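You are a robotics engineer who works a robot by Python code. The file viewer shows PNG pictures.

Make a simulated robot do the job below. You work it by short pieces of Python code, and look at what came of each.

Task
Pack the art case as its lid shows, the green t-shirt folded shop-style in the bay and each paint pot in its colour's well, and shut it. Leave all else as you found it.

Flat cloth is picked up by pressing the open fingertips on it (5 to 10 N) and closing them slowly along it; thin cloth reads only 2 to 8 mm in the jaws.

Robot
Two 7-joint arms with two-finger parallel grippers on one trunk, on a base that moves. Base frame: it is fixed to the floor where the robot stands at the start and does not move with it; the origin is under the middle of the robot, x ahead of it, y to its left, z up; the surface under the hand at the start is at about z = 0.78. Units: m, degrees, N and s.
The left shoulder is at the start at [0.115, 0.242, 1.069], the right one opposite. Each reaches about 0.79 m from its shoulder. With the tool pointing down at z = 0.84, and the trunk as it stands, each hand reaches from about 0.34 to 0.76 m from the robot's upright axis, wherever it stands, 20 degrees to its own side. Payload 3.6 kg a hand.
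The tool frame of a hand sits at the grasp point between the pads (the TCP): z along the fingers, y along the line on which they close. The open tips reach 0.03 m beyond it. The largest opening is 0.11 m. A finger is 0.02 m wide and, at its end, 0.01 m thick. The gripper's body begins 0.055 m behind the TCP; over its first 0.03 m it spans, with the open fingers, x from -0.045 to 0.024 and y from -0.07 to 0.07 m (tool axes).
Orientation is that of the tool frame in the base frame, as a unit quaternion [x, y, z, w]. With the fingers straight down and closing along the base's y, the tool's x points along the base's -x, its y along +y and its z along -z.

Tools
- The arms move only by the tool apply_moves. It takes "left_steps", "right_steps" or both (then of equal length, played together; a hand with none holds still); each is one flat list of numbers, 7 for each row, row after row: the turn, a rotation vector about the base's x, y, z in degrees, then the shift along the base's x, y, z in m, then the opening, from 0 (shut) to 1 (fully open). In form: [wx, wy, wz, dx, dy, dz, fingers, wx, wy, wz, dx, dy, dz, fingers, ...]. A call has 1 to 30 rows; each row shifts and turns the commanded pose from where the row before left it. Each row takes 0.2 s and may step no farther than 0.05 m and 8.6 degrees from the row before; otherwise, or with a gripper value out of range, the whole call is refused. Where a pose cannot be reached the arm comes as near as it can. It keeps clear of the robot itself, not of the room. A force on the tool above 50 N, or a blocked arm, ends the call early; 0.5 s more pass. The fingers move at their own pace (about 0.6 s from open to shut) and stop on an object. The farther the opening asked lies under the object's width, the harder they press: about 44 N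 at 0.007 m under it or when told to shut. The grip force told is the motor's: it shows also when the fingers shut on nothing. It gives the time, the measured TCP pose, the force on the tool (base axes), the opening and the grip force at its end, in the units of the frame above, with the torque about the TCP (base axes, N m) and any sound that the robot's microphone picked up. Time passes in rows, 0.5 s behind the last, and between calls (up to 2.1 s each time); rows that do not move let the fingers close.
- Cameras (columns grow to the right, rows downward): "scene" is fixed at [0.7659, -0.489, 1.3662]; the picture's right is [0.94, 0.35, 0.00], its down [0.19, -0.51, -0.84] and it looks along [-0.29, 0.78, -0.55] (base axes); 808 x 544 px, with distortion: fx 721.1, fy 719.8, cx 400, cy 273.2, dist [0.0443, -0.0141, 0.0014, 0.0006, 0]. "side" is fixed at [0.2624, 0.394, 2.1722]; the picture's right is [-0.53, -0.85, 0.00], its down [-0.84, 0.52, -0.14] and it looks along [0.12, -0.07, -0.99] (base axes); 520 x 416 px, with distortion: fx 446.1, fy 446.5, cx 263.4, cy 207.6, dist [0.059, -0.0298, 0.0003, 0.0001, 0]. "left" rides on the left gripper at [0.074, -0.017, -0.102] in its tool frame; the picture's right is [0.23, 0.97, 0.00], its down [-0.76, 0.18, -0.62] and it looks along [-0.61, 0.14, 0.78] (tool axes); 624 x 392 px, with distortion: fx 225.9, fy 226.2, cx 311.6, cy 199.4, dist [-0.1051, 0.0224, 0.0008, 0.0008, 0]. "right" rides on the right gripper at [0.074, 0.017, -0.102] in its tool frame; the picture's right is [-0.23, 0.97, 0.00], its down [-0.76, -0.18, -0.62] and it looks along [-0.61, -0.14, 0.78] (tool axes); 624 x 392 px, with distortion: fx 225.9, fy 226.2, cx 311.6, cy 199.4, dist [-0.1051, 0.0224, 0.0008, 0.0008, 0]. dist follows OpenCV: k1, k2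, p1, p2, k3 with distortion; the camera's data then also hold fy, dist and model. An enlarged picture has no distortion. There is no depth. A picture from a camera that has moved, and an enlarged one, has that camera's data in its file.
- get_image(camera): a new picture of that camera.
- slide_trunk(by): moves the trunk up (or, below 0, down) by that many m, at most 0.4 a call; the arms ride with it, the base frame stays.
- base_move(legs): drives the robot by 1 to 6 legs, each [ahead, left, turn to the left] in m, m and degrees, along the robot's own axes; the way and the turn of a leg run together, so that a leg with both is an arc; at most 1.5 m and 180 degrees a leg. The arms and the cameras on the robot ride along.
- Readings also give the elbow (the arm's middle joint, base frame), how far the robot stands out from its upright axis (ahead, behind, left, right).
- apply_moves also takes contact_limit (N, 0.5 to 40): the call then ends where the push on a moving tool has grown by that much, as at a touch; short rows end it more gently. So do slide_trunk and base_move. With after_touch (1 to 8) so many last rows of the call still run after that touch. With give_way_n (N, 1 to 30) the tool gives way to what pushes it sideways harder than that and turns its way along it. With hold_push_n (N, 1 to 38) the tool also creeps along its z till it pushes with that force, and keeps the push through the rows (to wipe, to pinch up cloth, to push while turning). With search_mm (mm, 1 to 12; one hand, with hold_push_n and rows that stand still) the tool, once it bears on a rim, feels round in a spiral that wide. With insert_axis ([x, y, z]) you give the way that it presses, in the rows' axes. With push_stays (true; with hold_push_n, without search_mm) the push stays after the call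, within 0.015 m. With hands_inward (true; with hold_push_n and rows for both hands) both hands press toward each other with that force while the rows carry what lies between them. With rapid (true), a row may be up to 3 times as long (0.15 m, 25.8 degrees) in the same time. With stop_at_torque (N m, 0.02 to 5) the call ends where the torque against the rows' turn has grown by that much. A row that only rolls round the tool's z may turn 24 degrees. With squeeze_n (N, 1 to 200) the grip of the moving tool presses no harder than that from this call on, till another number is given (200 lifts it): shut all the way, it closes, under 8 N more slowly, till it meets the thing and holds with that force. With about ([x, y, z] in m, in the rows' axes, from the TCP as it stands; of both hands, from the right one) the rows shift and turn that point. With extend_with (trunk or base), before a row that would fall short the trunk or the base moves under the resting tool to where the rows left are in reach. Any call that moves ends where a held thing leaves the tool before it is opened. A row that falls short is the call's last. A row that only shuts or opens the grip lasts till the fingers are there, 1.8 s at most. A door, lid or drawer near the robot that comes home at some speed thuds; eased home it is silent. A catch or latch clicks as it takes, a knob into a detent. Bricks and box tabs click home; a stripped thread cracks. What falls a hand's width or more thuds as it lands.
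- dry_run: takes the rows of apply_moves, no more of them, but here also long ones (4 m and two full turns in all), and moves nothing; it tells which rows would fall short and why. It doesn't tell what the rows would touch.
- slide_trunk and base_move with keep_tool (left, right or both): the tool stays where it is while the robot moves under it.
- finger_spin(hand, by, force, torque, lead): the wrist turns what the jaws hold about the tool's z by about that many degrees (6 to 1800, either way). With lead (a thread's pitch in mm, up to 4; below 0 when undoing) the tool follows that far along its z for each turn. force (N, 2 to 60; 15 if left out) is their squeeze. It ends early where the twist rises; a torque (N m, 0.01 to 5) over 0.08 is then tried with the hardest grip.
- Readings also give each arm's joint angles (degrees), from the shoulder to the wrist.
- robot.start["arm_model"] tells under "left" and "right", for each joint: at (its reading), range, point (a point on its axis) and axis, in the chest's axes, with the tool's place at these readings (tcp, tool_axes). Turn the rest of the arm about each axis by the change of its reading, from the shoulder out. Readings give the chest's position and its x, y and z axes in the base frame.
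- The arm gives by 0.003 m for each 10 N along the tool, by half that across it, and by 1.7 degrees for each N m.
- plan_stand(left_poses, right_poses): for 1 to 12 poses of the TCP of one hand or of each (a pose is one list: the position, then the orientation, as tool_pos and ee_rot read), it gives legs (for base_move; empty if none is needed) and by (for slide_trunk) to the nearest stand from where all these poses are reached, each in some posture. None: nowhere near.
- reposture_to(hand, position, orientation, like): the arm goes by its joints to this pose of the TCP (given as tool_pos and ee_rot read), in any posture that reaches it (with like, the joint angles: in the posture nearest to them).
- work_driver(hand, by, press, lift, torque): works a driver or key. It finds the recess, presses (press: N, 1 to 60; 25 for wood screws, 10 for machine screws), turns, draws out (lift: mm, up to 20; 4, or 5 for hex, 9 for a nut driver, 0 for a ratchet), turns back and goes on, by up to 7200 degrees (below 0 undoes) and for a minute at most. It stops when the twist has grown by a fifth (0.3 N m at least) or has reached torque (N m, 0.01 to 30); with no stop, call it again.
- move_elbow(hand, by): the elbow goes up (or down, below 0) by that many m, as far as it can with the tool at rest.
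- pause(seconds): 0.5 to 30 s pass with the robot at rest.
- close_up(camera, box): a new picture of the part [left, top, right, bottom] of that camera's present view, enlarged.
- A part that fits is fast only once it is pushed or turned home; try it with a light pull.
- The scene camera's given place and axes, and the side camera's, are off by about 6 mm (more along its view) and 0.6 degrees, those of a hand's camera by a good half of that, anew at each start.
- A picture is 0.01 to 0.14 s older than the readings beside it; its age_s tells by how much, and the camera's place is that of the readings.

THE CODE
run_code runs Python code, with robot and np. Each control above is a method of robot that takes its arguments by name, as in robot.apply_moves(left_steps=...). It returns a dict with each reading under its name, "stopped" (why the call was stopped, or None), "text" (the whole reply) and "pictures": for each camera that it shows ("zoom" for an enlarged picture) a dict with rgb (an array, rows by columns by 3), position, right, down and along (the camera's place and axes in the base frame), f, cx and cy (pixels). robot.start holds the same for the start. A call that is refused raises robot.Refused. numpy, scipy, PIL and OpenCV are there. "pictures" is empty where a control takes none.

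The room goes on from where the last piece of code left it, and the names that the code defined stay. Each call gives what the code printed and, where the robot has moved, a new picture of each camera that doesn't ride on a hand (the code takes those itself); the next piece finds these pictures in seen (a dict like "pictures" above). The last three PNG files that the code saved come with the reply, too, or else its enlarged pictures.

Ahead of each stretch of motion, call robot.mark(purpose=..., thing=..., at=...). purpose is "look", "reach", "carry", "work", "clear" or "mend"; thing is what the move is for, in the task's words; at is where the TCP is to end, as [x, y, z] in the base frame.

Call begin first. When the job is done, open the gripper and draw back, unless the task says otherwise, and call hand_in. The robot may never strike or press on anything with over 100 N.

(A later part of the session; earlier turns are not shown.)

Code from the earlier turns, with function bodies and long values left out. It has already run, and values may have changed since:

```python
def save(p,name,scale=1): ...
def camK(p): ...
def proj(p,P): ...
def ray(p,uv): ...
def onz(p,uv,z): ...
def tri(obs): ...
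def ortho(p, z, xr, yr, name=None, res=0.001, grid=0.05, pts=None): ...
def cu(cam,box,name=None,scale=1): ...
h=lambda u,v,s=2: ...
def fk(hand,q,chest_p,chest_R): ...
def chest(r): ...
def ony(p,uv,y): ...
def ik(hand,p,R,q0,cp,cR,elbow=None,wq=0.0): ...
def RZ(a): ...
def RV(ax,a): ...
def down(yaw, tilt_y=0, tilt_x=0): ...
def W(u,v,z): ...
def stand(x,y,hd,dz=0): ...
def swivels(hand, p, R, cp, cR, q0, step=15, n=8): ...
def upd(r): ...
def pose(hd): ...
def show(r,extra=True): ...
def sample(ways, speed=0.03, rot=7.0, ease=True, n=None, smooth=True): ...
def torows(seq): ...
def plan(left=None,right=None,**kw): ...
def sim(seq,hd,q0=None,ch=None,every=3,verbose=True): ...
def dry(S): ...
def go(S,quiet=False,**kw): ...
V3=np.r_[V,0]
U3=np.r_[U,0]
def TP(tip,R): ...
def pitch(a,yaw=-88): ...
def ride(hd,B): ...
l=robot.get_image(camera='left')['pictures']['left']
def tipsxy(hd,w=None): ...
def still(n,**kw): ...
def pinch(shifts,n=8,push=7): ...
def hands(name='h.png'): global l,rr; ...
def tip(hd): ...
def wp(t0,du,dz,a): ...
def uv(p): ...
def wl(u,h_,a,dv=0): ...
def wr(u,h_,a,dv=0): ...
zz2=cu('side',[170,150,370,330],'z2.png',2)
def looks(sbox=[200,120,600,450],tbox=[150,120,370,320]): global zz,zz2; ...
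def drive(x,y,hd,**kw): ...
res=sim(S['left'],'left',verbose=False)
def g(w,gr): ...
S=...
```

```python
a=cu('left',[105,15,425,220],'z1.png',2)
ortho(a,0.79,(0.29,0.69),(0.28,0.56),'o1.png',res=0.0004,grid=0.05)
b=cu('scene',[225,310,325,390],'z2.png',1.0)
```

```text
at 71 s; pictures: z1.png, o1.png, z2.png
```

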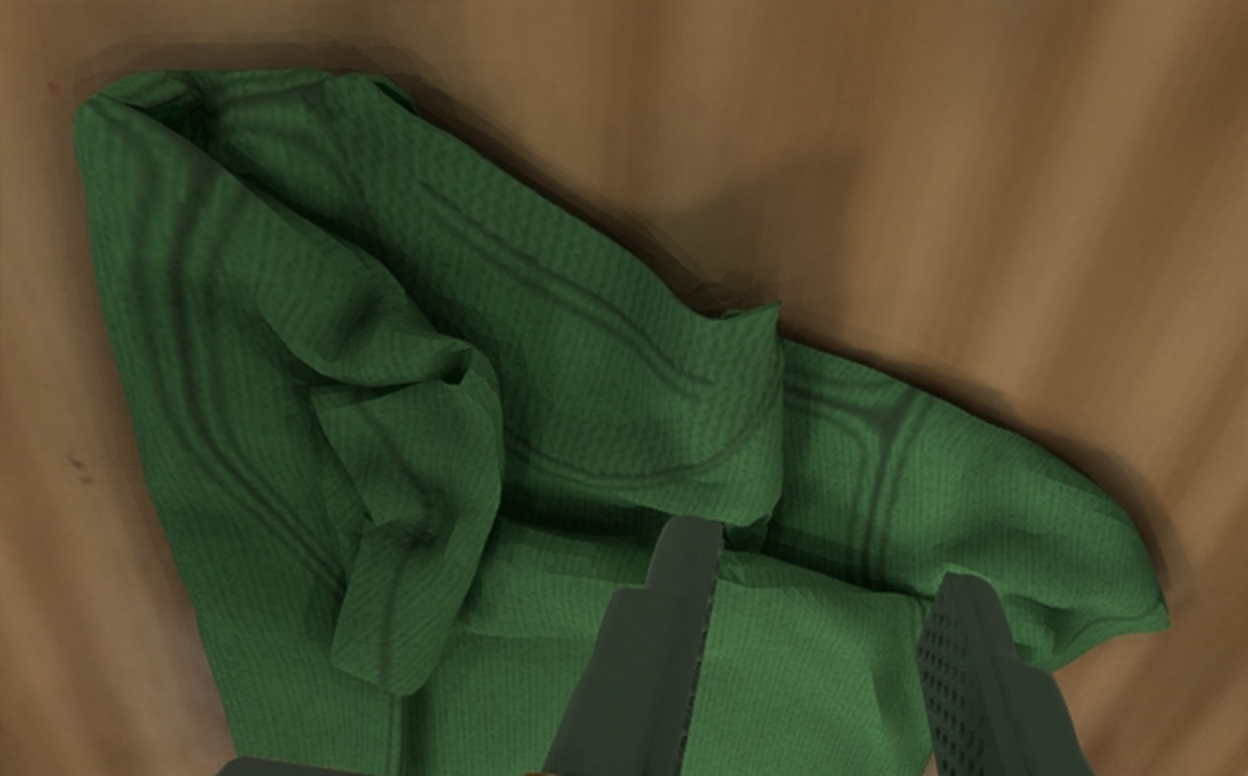

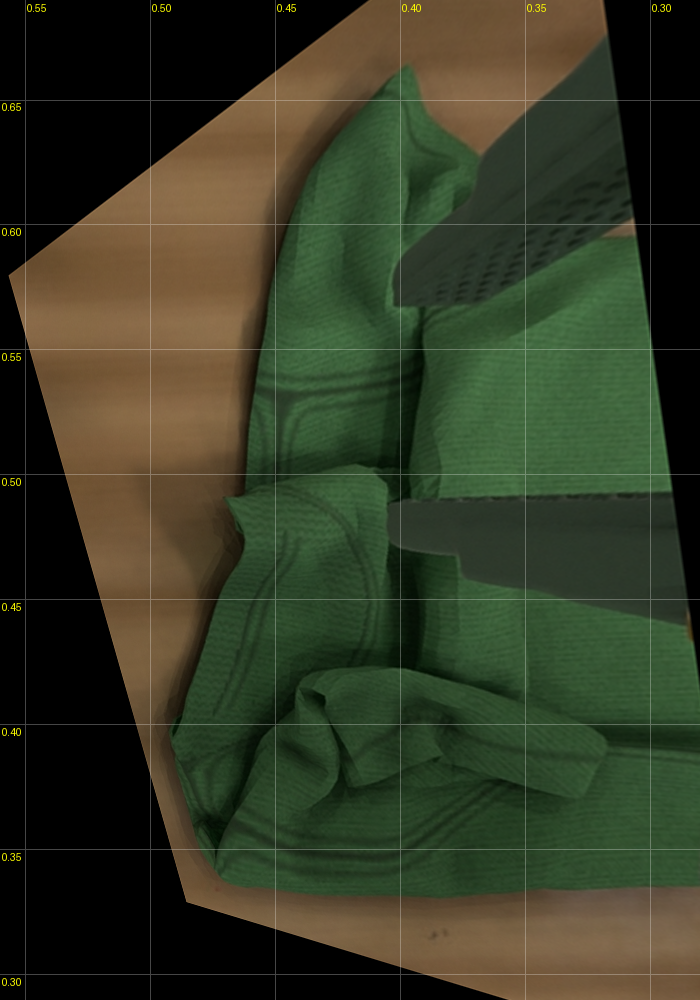

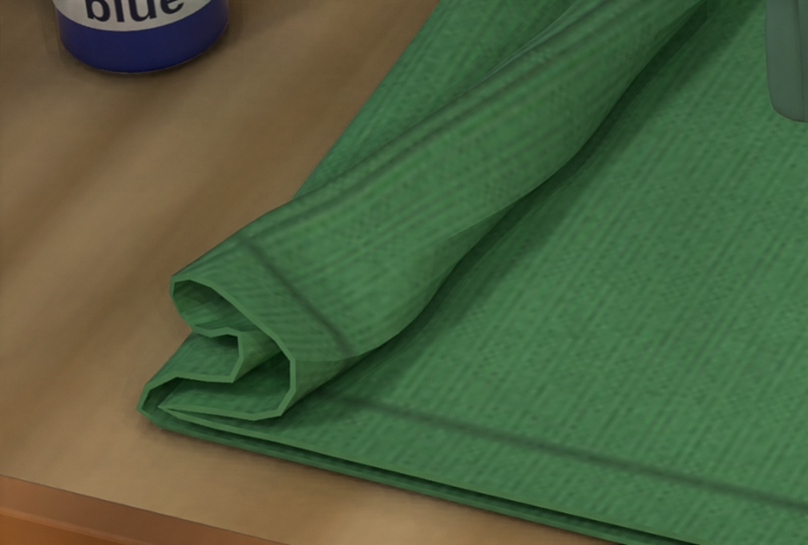

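```python
def ori(pitch_a=0,tilt_v=0,yaw=-88):
    # tilt_v>0: fingers point toward +y
    return RV(U3,tilt_v)@RV(V3,-pitch_a)@down(yaw)
print(ori(0,25)[:,2])
def at(x,y,z,R,gr): return (TP([x,y,z],R),R,gr)
RL=ori(0,25); gw=0.075/0.11
S=plan(left=[at(0.46,0.46,0.88,ori(3,12),0.55),at(0.44,0.47,0.86,RL,gw),at(0.437,0.472,0.845,RL,gw),at(0.437,0.473,0.83,RL,gw),at(0.437,0.474,0.822,RL,gw)],
       right=[at(0.36,0.105,0.85,ori(0),0.0),at(0.319,0.103,0.815,ori(0),0),at(0.322,0.103,0.793,ori(0),0),at(0.37,0.103,0.793,ori(0),0),at(0.43,0.105,0.793,ori(0),0)],speed=0.02)
print(dry(S),len(S['left'])); res=sim(S['left'],'left',verbose=False); print(max(x[2][3][1] for x in res))
robot.mark(purpose='mend',thing='green t-shirt',at=[float(x) for x in S['right'][-1][0]])
r=go(S)
looks(sbox=[210,130,600,440])
ortho(l,0.79,(0.30,0.60),(0.36,0.56),'z2.png',res=0.0004,grid=0.05,pts=tipsxy('left'))
```

```text
[-0.015  0.422 -0.906]
every row is in reach 20
0.4797134829398692
t 75.2 stopped: None
  left [0.4368, 0.4634, 0.848] F [0.4, -0.5, 0.5] w 0.0748 g 0.1 el [0.168, 0.4811, 1.0386] q [95.5, 55.9, -85.4, 93.6, 103.6, -121.4, -22.2]
  right [0.4292, 0.1028, 0.8218] F [-0.4, 0.3, 1.6] w 0.0001 g 31.9 el [0.4211, -0.177, 1.0858] q [109.4, -0.2, -105.9, 84.3, -110.4, 88.8, -22.4]
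  base [-0.0367, -0.0623, 12.0] out [0.626, 0.323, 0.551, 0.301] chest [0.0584, -0.0387, 1.0759]
  | left joints allow a turn about the tool's z of: [150.0, -200.0]
  | right joints allow a turn about the tool's z of: [220.0, -150.0]
at 75 s; pictures: scene, side, h.png, z1.png, z2.png
```

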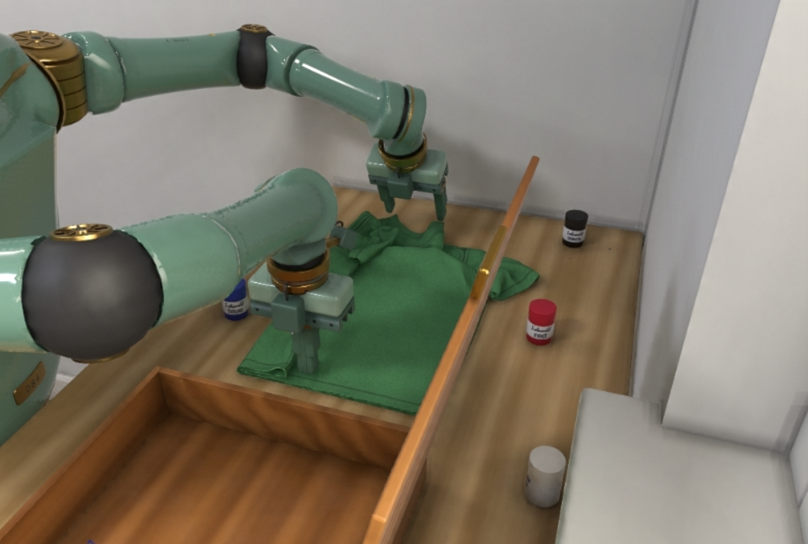

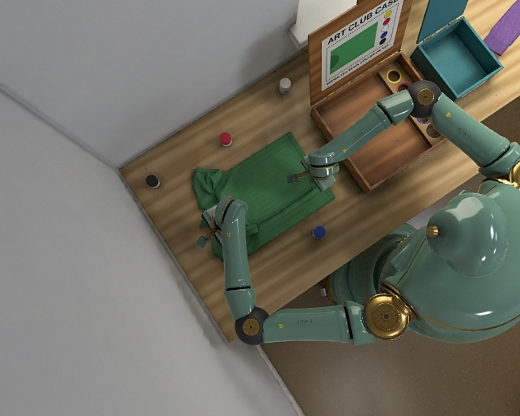

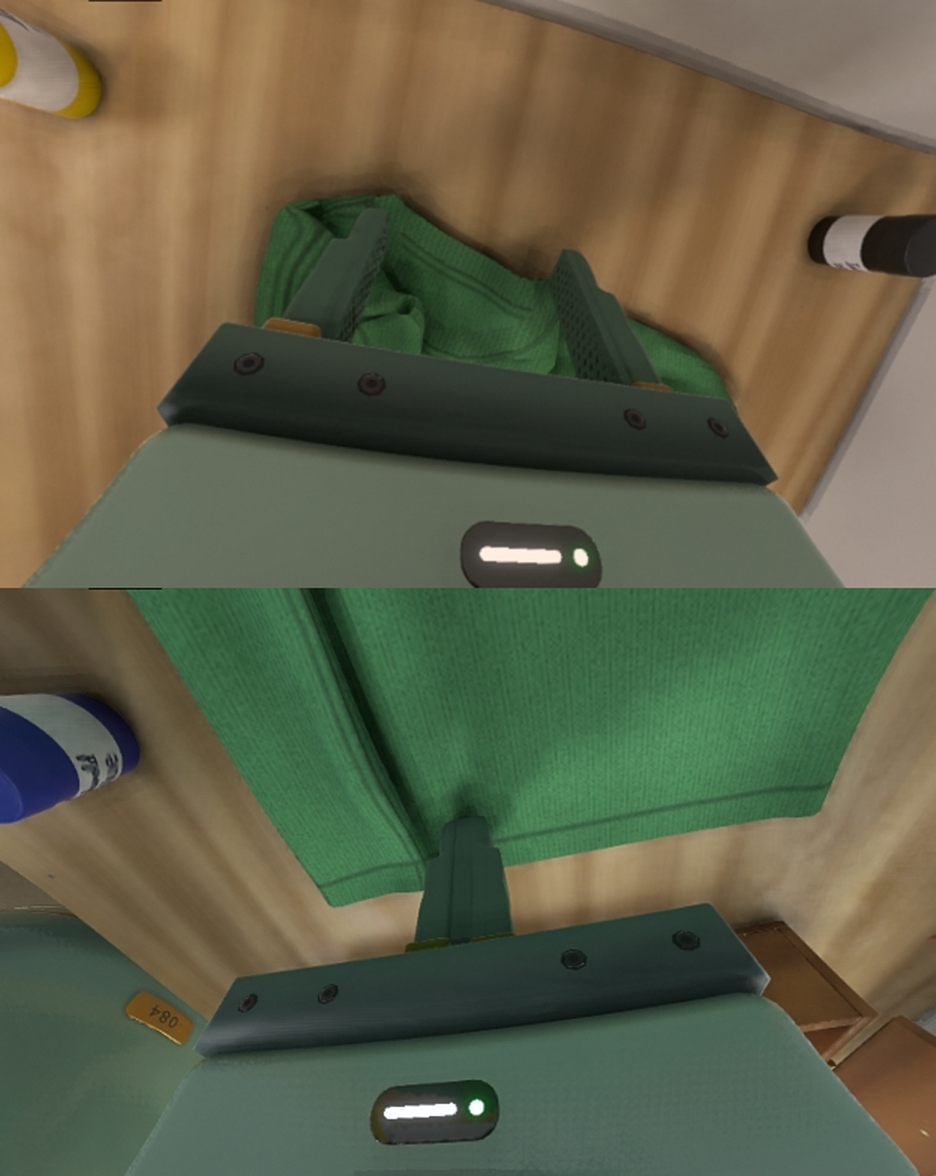

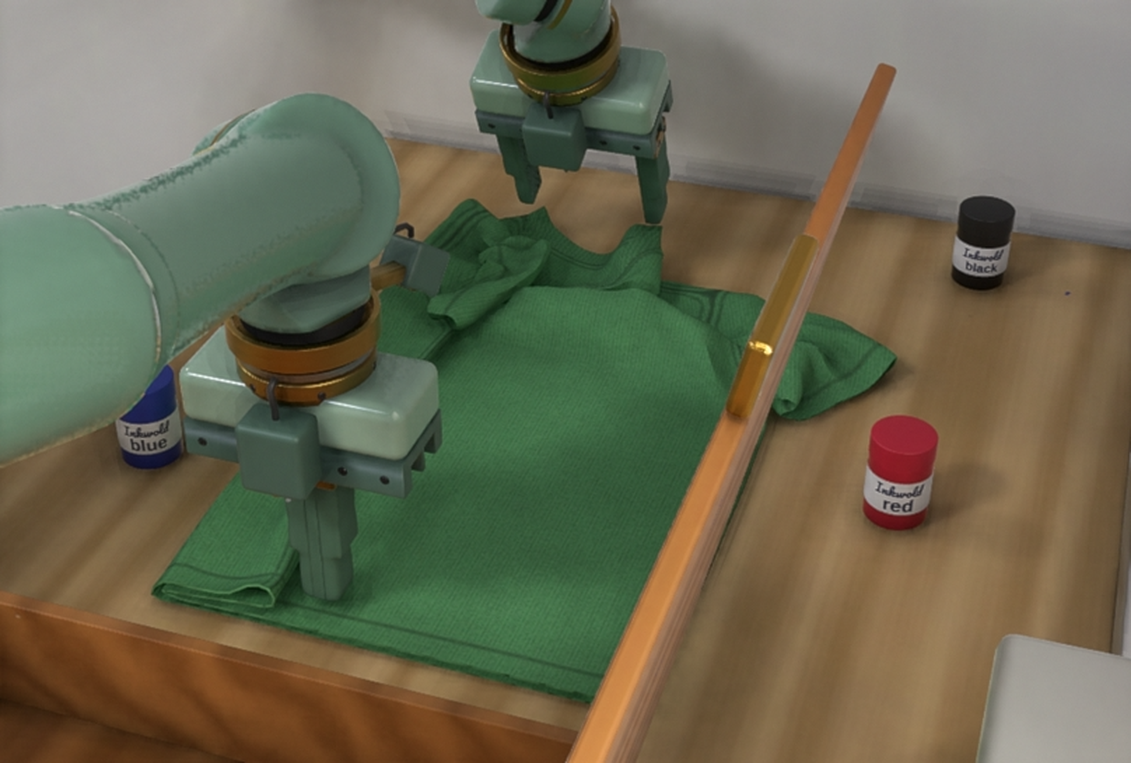

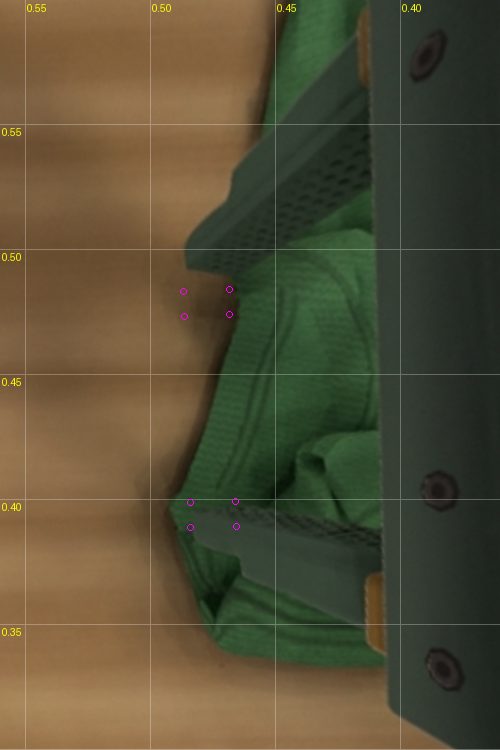

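```python
RL1=RZ(-17)@ori(0,25); pR=tip('right')
S=plan(left=[at(0.435,0.464,0.812,RL1,gw),at(0.435,0.469,0.791,RL1,gw)],right=[at(pR[0],pR[1],0.789,ori(0),0),at(pR[0],pR[1],0.785,ori(0),0)],speed=0.012)
robot.mark(purpose='mend',thing='green t-shirt',at=[0.407,0.51,0.815])
r=go(S,quiet=True,contact_limit=8); print(r['stopped'])
r=still(4,hold_push_n=6); show(r); print(tip('left'),tip('right'))
l=robot.get_image(camera='left')['pictures']['left']; save(l,'h.png',1.5)
```

```text
None
t 78.3 stopped: None
  left [0.432, 0.4559, 0.8148] F [0.0, -1.5, 4.9] w 0.0748 g 0.0 el [0.143, 0.4861, 1.0217] q [88.2, 59.4, -82.5, 99.1, 91.0, -109.2, -40.9]
  right [0.4305, 0.1044, 0.8128] F [1.8, 0.7, 4.7] w 0.0001 g 31.5 el [0.4244, -0.1764, 1.0811] q [108.4, -0.6, -106.5, 83.7, -111.0, 87.8, -22.6]
  base [-0.0367, -0.0623, 12.0] out [0.619, 0.323, 0.564, 0.301] chest [0.0558, -0.0393, 1.0766]
  | left joints allow a turn about the tool's z of: [130.0, -210.0]
  | right joints allow a turn about the tool's z of: [220.0, -150.0]
[0.435 0.468 0.788] [0.431 0.104 0.783]
at 78 s; pictures: scene, side, h.png
```

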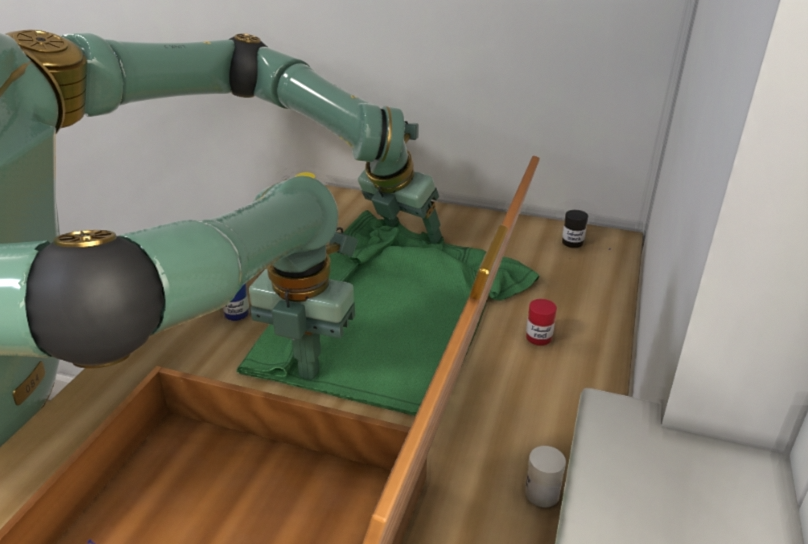

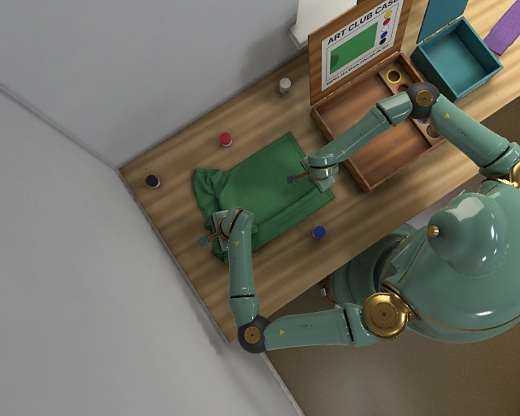

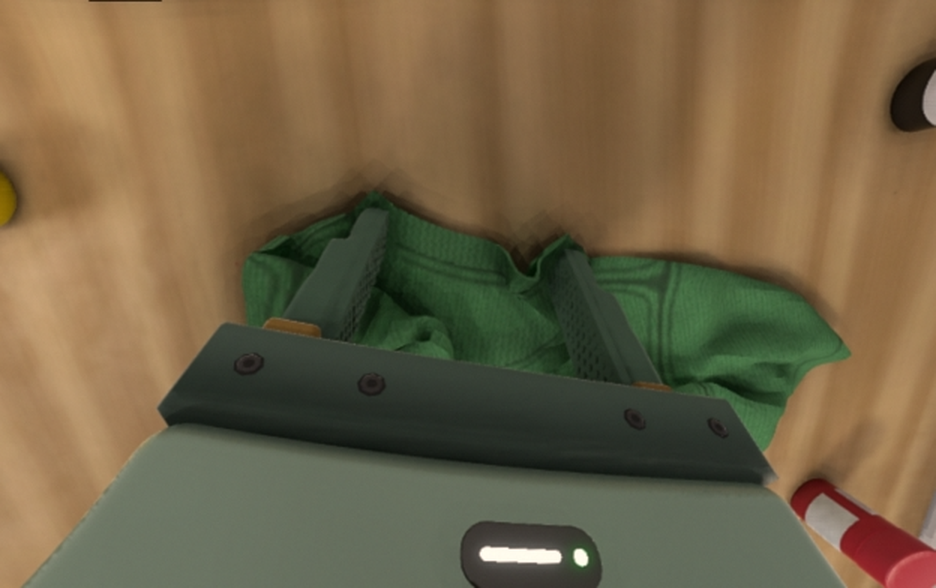

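```python
z0=tip('left')[2]; pR,RR=pose('right')
S=plan(left=[at(0.413,0.521,z0,ori(0,25),0.088/0.11)],right=[(pR,RR,0)],n=4,ease=False)
# four equal steps so that each change of the opening exceeds 3 mm; then slow rows
S=plan(left=[at(0.413,0.521,z0,ori(0,25),0.088/0.11)],right=[(pR,RR,0)],n=9,ease=True)
gs=[gw]*3+[0.079/0.11]*2+[0.083/0.11]*2+[0.088/0.11]*3
S['left']=[(p,R,gs[i]) for i,(p,R,_) in enumerate(S['left'])]
r=go(S,hold_push_n=6)
looks(sbox=[210,130,600,440])
```

```text
t 80.5 stopped: None
  left [0.4147, 0.5109, 0.8134] F [1.0, -2.5, 4.2] w 0.0878 g 0.1 el [0.1352, 0.4892, 1.0264] q [88.6, 61.3, -82.4, 91.1, 95.0, -111.9, -33.1]
  right [0.4306, 0.1044, 0.8128] F [0.7, -0.5, 4.9] w 0.0001 g 31.8 el [0.4244, -0.1764, 1.0811] q [108.4, -0.6, -106.5, 83.7, -111.0, 87.8, -22.5]
  base [-0.0367, -0.0623, 12.0] out [0.62, 0.323, 0.568, 0.301] chest [0.0558, -0.0393, 1.0766]
  | left joints allow a turn about the tool's z of: [140.0, -200.0]
  | right joints allow a turn about the tool's z of: [220.0, -150.0]
at 81 s; pictures: scene, side, h.png, z1.png, z2.png
```

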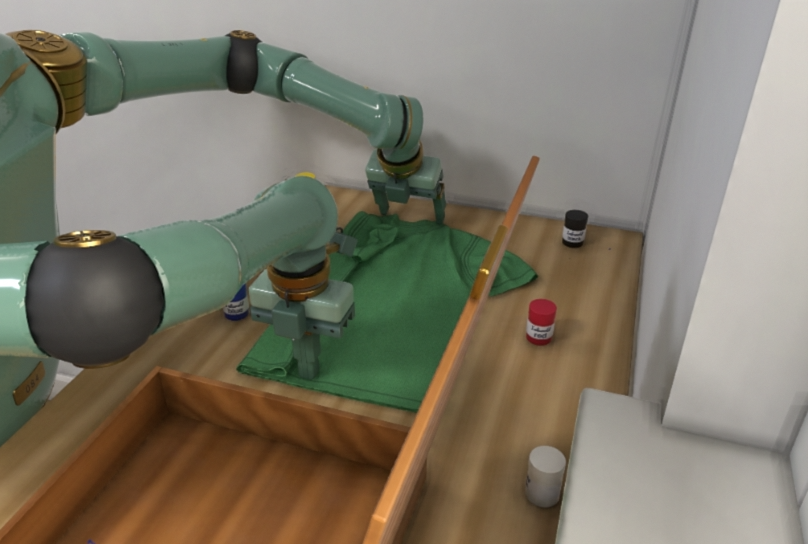

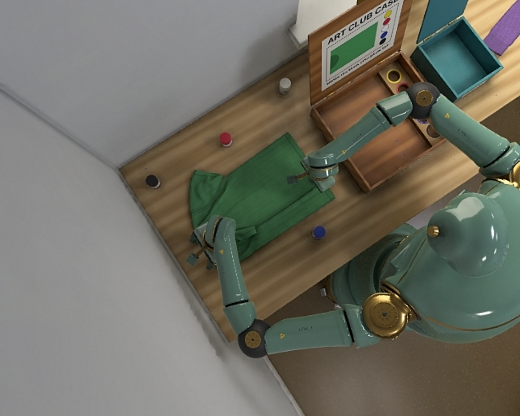

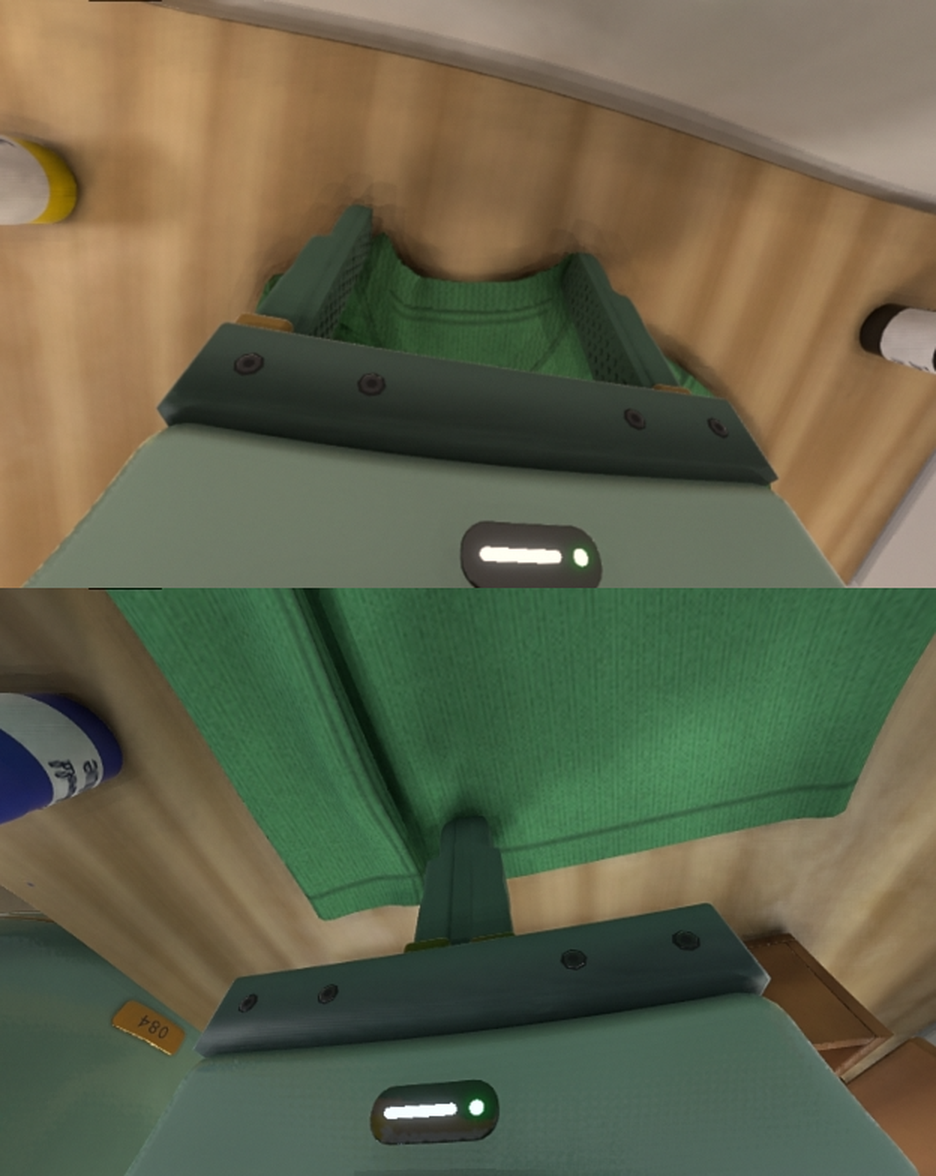

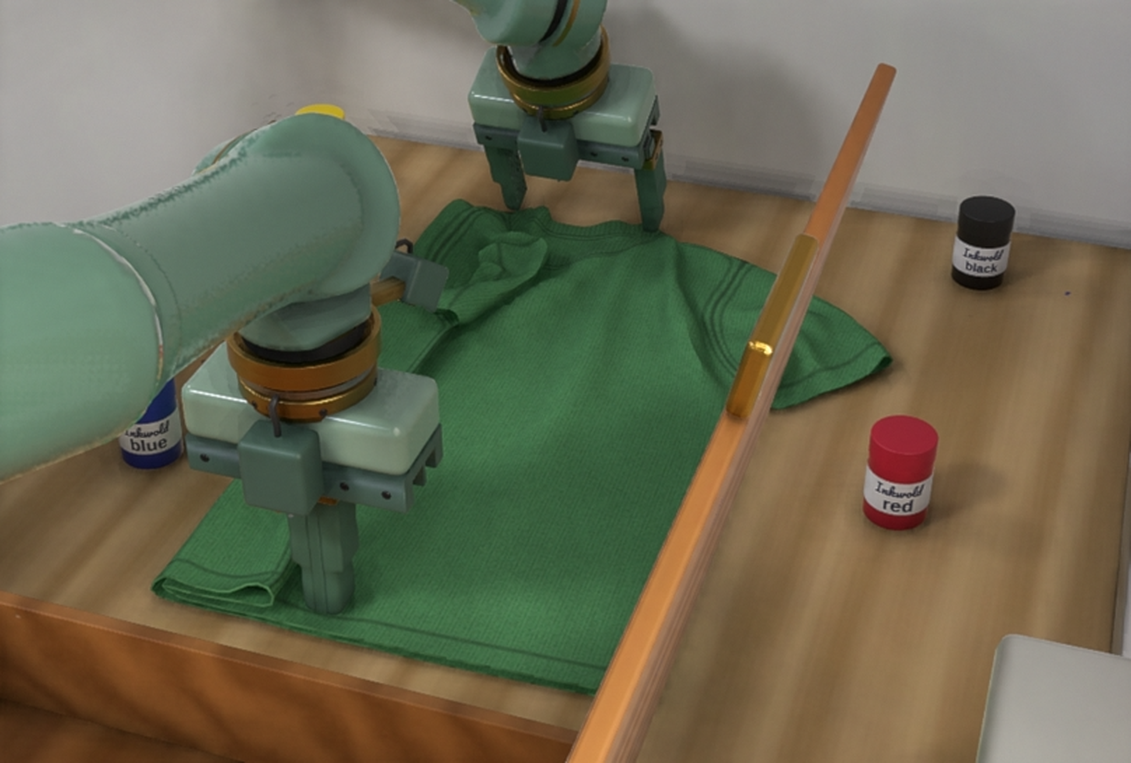

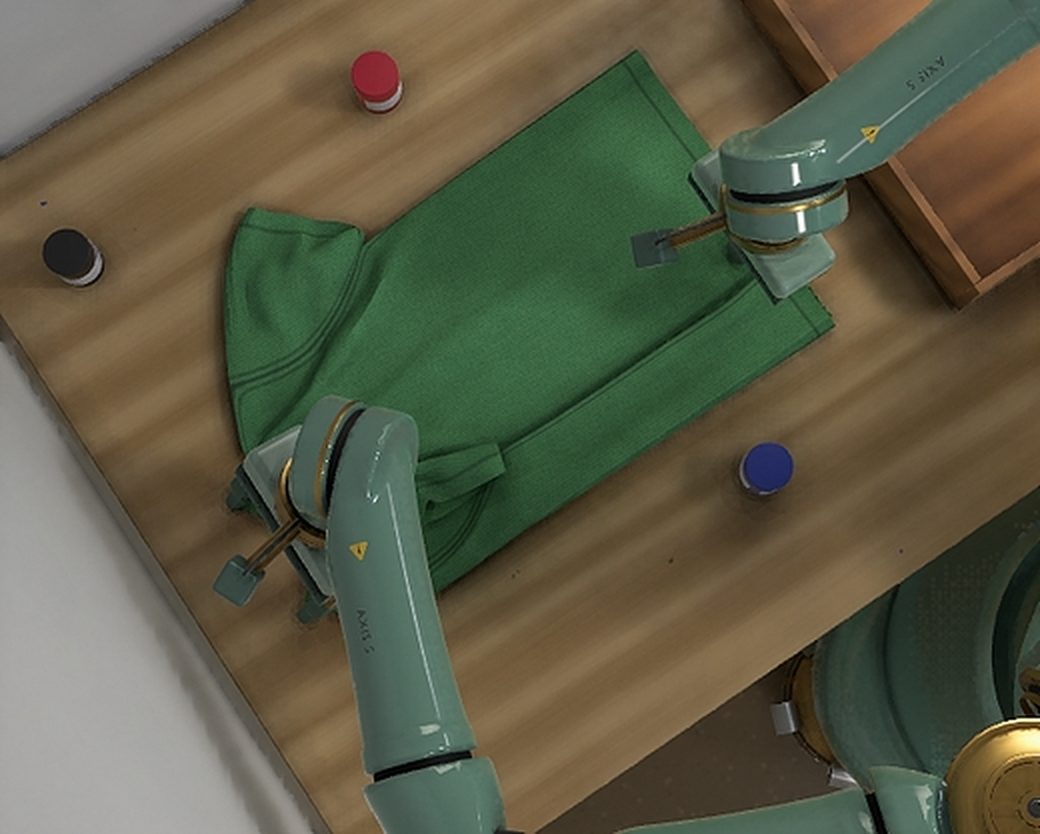

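```python
t=tip('left')
S=plan(left=[at(t[0]-0.003,t[1]-0.006,0.82,ori(0,23),0.7),at(0.385,0.47,0.85,ori(0,12),0.3),at(0.35,0.41,0.84,ori(0,0),0.0)],speed=0.025)
res=sim(S['left'],'left',verbose=False); print(max(x[2][3][1] for x in res))
robot.mark(purpose='mend',thing='green t-shirt',at=[0.35,0.41,0.825])
r=go(S)
looks(sbox=[290,180,470,320])
ortho(l,0.795,(0.29,0.60),(0.28,0.56),'z2.png',res=0.0004,grid=0.05,pts=tipsxy('left'))
```

```text
0.5088926004864991
t 83.3 stopped: None
  left [0.3481, 0.4113, 0.8683] F [0.0, 1.3, 0.0] w 0.0 g 34.0 el [0.0772, 0.5106, 1.0489] q [92.8, 73.1, -77.8, 111.4, 123.3, -112.3, -25.4]
  right [0.4306, 0.1046, 0.8128] F [0.1, 0.0, 5.9] w 0.0001 g 31.5 el [0.4244, -0.1764, 1.0811] q [108.4, -0.6, -106.5, 83.7, -111.0, 87.9, -22.5]
  base [-0.0367, -0.0623, 12.0] out [0.548, 0.323, 0.6, 0.301] chest [0.056, -0.0389, 1.0764]
  | left joints allow a turn about the tool's z of: [150.0, -200.0]
at 83 s; pictures: scene, side, h.png, z1.png, z2.png
```

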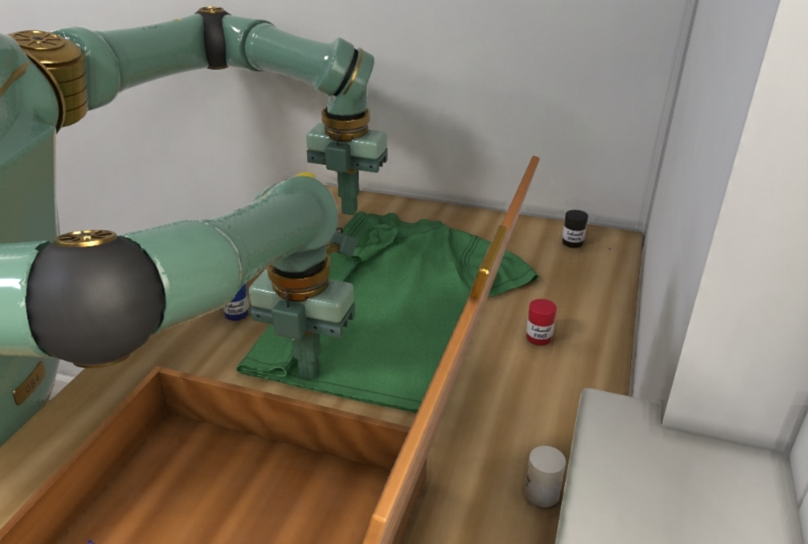

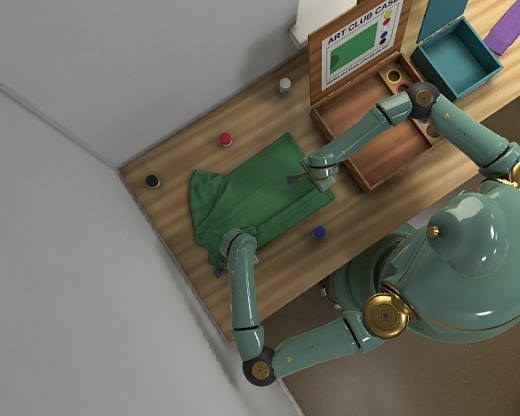

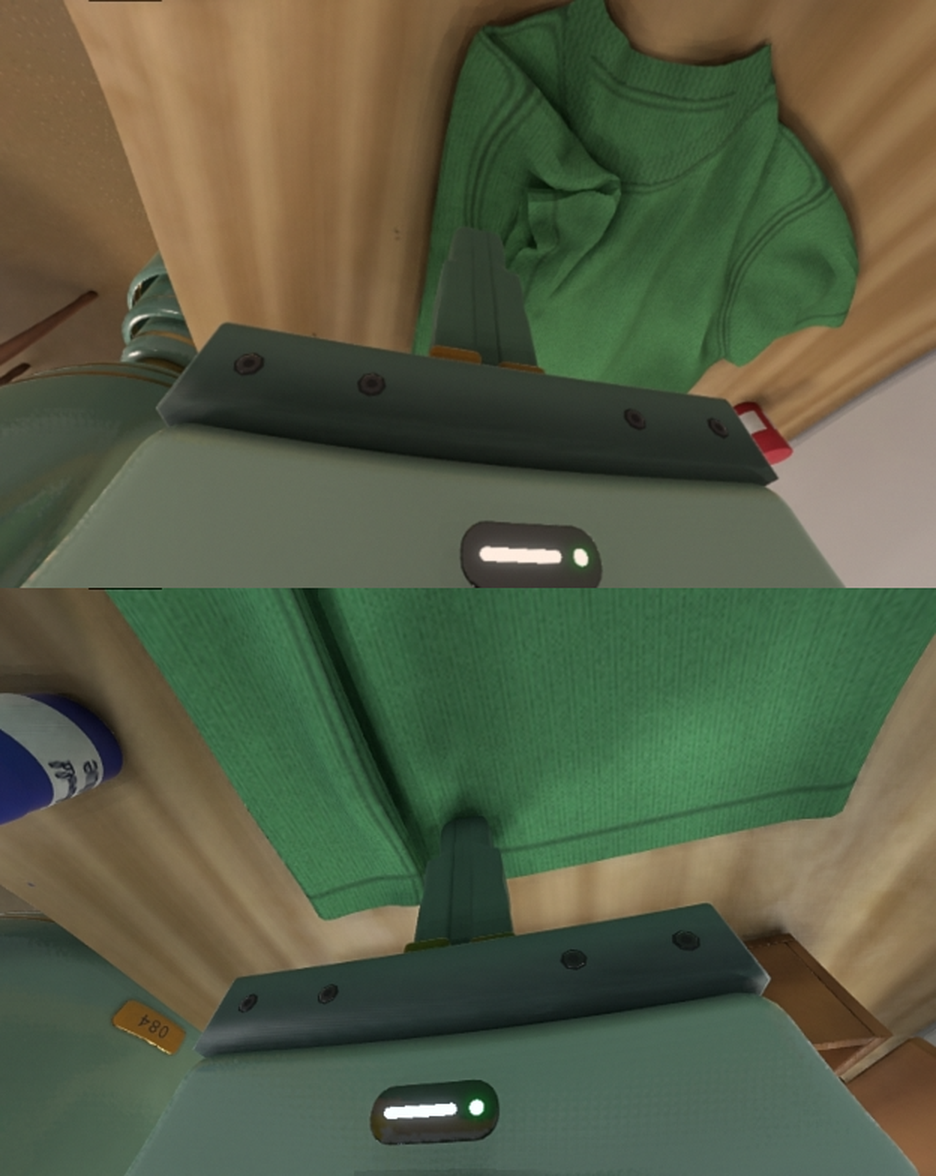

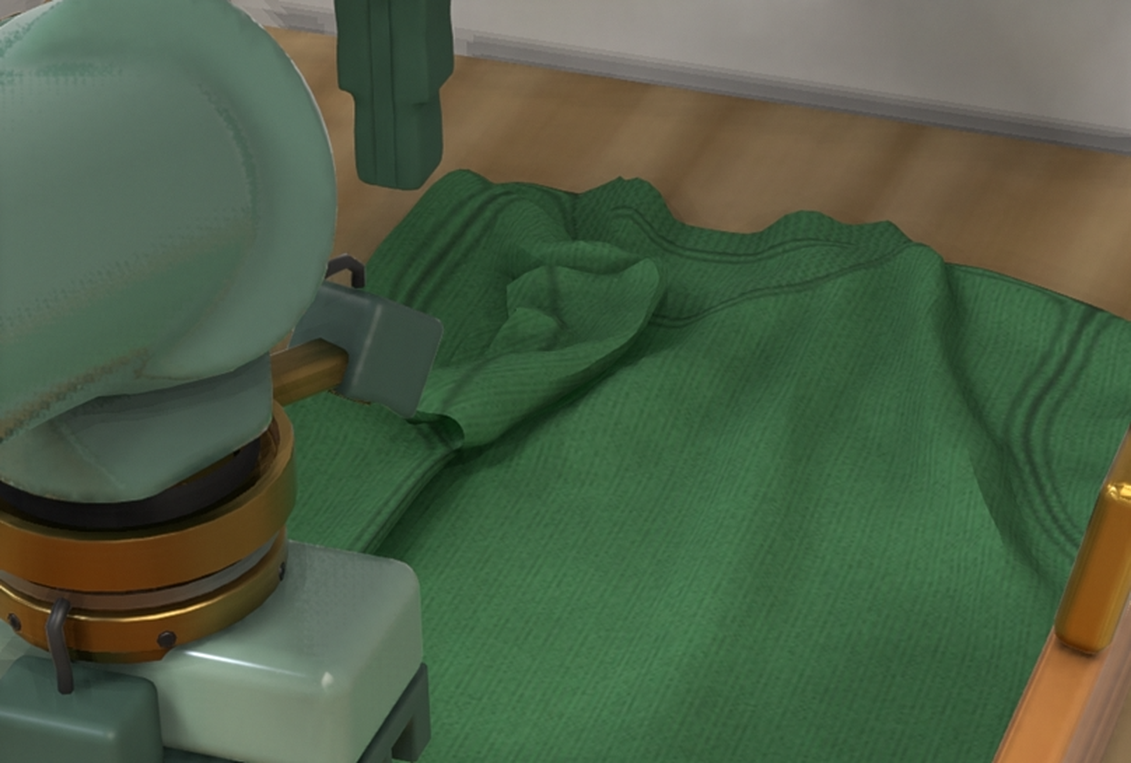

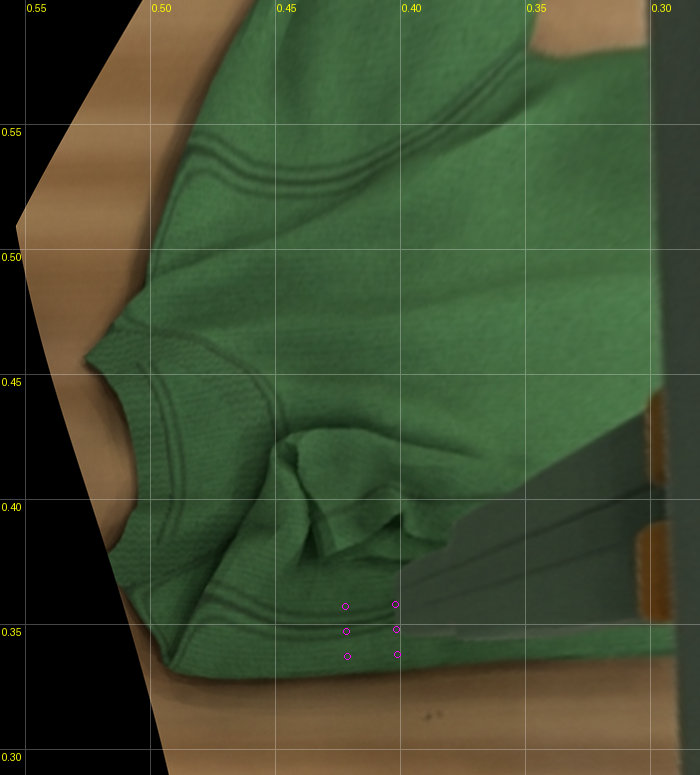

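```python
S=plan(left=[at(0.355,0.416,0.81,ori(),0),at(0.361,0.418,0.795,ori(),0),at(0.42,0.418,0.794,ori(),0),at(0.485,0.416,0.793,ori(3),0),at(0.51,0.416,0.80,ori(6),0),at(0.52,0.42,0.86,ori(8),0.25)],speed=0.018)
robot.mark(purpose='work',thing='green t-shirt',at=[0.51,0.416,0.83])
r=go(S)
looks(sbox=[290,180,560,350])
ortho(l,0.788,(0.29,0.70),(0.28,0.56),'z2.png',res=0.0004,grid=0.05)
```

```text
t 87.4 stopped: None
  left [0.5169, 0.4197, 0.888] F [0.2, 0.2, 0.6] w 0.0271 g 0.1 el [0.2067, 0.4548, 1.0454] q [97.5, 47.7, -75.2, 74.1, 115.3, -108.5, -40.2]
  right [0.4306, 0.1046, 0.8128] F [0.5, -1.3, 6.0] w 0.0001 g 31.6 el [0.4238, -0.1746, 1.078] q [108.6, -0.6, -106.4, 83.9, -111.0, 88.0, -22.4]
  base [-0.0367, -0.0623, 12.0] out [0.693, 0.323, 0.522, 0.301] chest [0.0579, -0.039, 1.0743]
  | left joints allow a turn about the tool's z of: [140.0, -220.0]
at 87 s; pictures: scene, side, h.png, z1.png, z2.png
```

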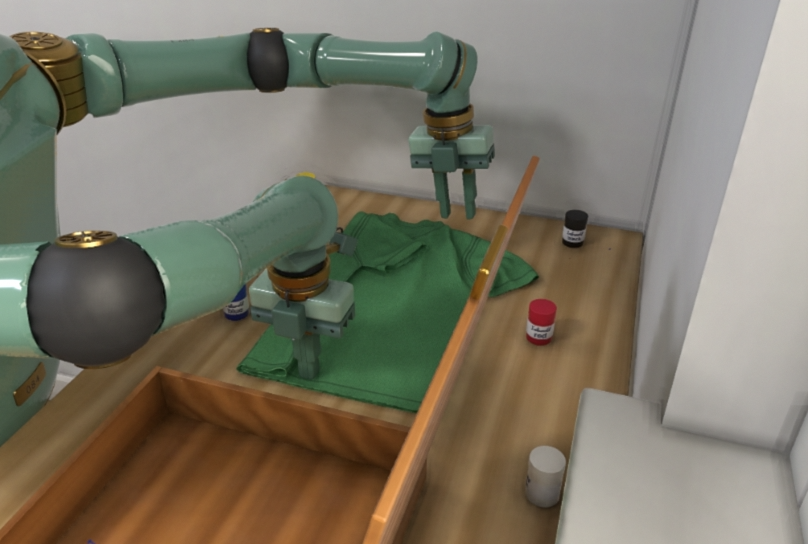

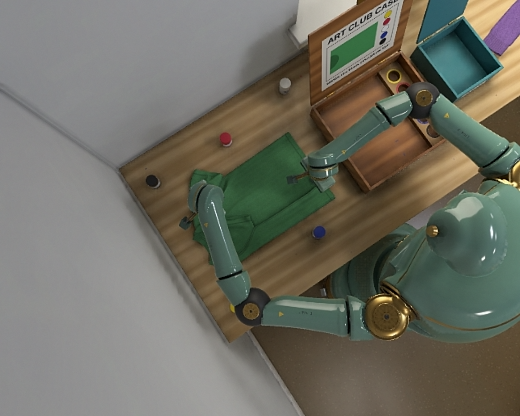

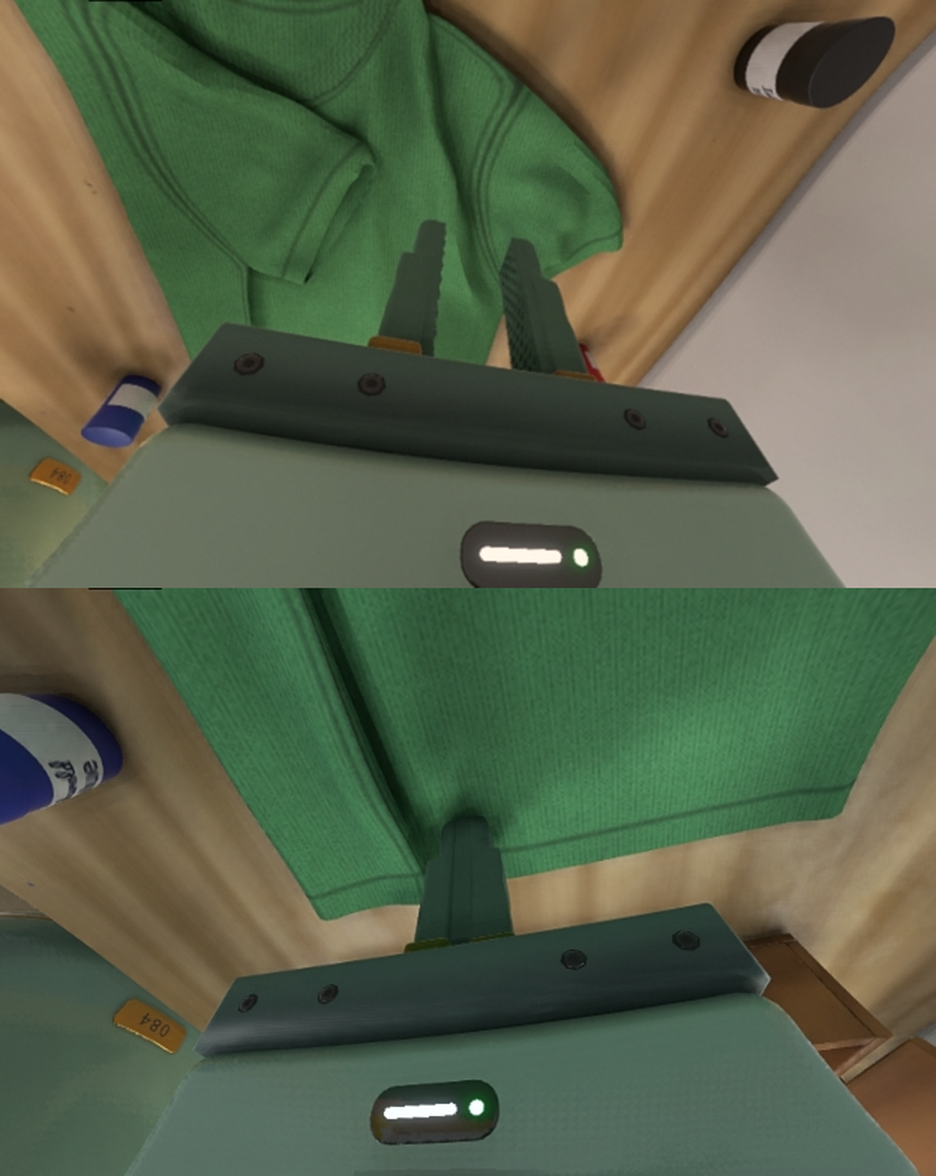

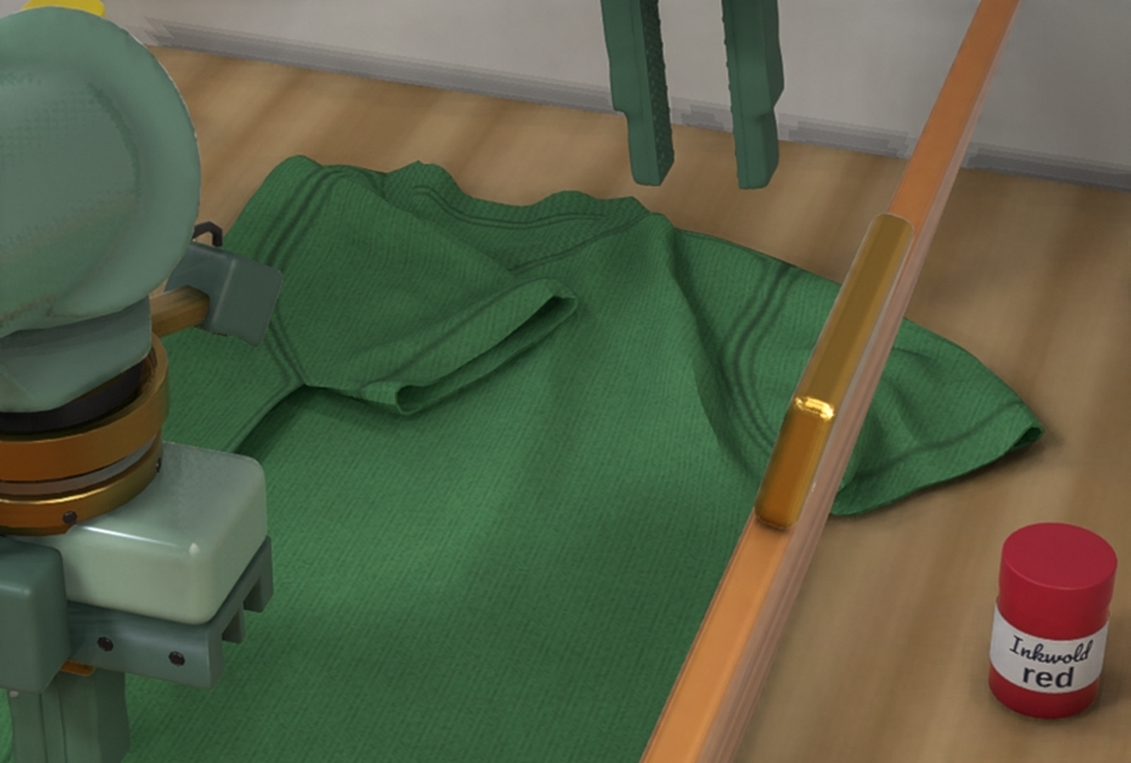

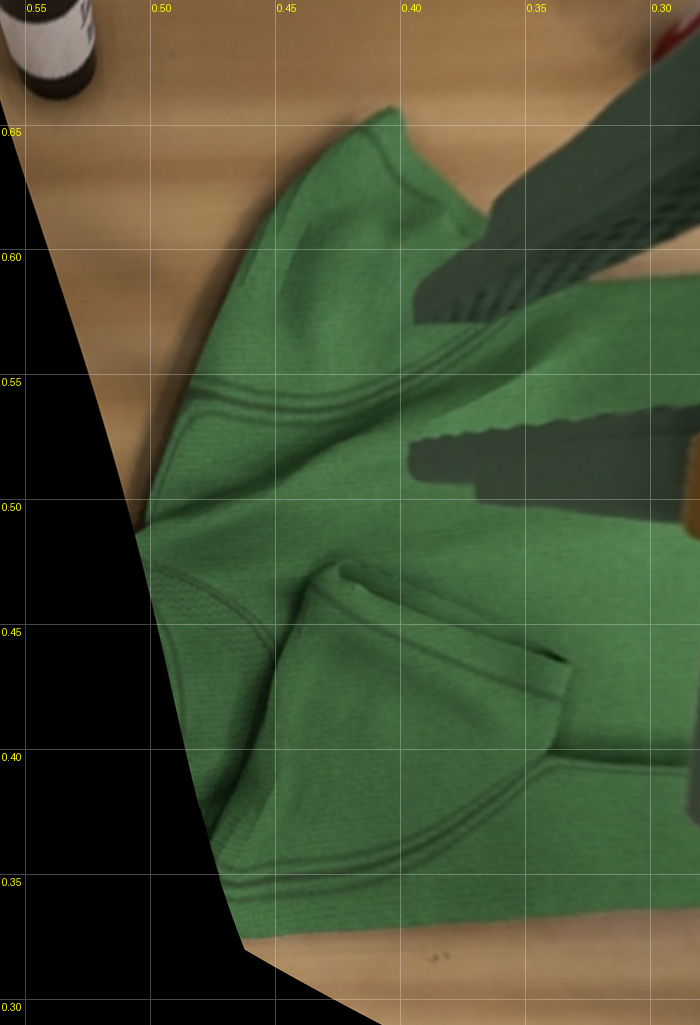

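```python
zz2=cu('side',[150,120,370,320])
print('far hem',onz(zz2,[h(637,50)],0.782),'near nose',onz(zz2,[h(833,326)],0.785))
t=tip('right')
S=plan(right=[at(t[0]+0.003,t[1],0.81,ori(),0.1),at(0.50,0.11,0.85,ori(0,8),0.28)],speed=0.03)
robot.mark(purpose='reach',thing='green t-shirt',at=[0.567,0.112,0.812])
r=go(S,quiet=True)
r=drive(-0.015,-0.035,4)
wq=0.03/0.11
RLg=ori(0,6); RRg=ori(0,12)
S=plan(left=[at(0.615,0.417,0.835,RLg,wq),at(0.621,0.417,0.803,RLg,wq)],right=[at(0.562,0.114,0.83,RRg,wq),at(0.567,0.115,0.803,RRg,wq)],speed=0.025)
print(dry(S)); _=sim(S['left'],'left',every=10); _=sim(S['right'],'right',every=10)
```

```text
far hem [[0.599 0.093 0.782]] near nose [[0.339 0.083 0.785]]
t 90.7 stopped: None
  left [0.5996, 0.3658, 0.8878] F [0.3, -0.9, -0.4] w 0.0271 g 0.0 el [0.2969, 0.445, 1.0463] q [97.4, 47.7, -75.2, 74.1, 115.2, -108.5, -40.2]
  right [0.5379, 0.0551, 0.8773] F [-0.2, -0.1, -0.8] w 0.0304 g 0.1 el [0.4291, -0.2337, 1.103] q [112.4, 4.1, -101.1, 75.0, -104.8, 88.1, -36.3]
  base [-0.017, -0.0313, 4.1] out [0.694, 0.328, 0.522, 0.304] chest [0.0826, -0.0248, 1.0754]
every row is in reach
   l 0 [0.602 0.376 0.887] [  98.   47.  -76.   72.  115. -110.  -40.] err 0.000 el [0.299 0.443 1.047] wr [0.579 0.375 1.076]
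   l 5 [0.621 0.414 0.833] [  96.   38.  -79.   50.  110. -110.  -45.] err 0.000 el [0.333 0.404 1.031] wr [0.622 0.394 1.022]
   r 0 [0.542 0.066 0.877] [ 112.    2. -101.   72. -104.   88.  -38.] err 0.000 el [ 0.428 -0.226  1.1  ] wr [0.54  0.039 1.065]
   r 5 [0.567 0.109 0.832] [ 105.   -7. -101.   53. -103.   84.  -53.] err 0.000 el [ 0.419 -0.175  1.06 ] wr [0.569 0.069 1.018]
at 91 s; pictures: scene, side, 169_zoom.png
```

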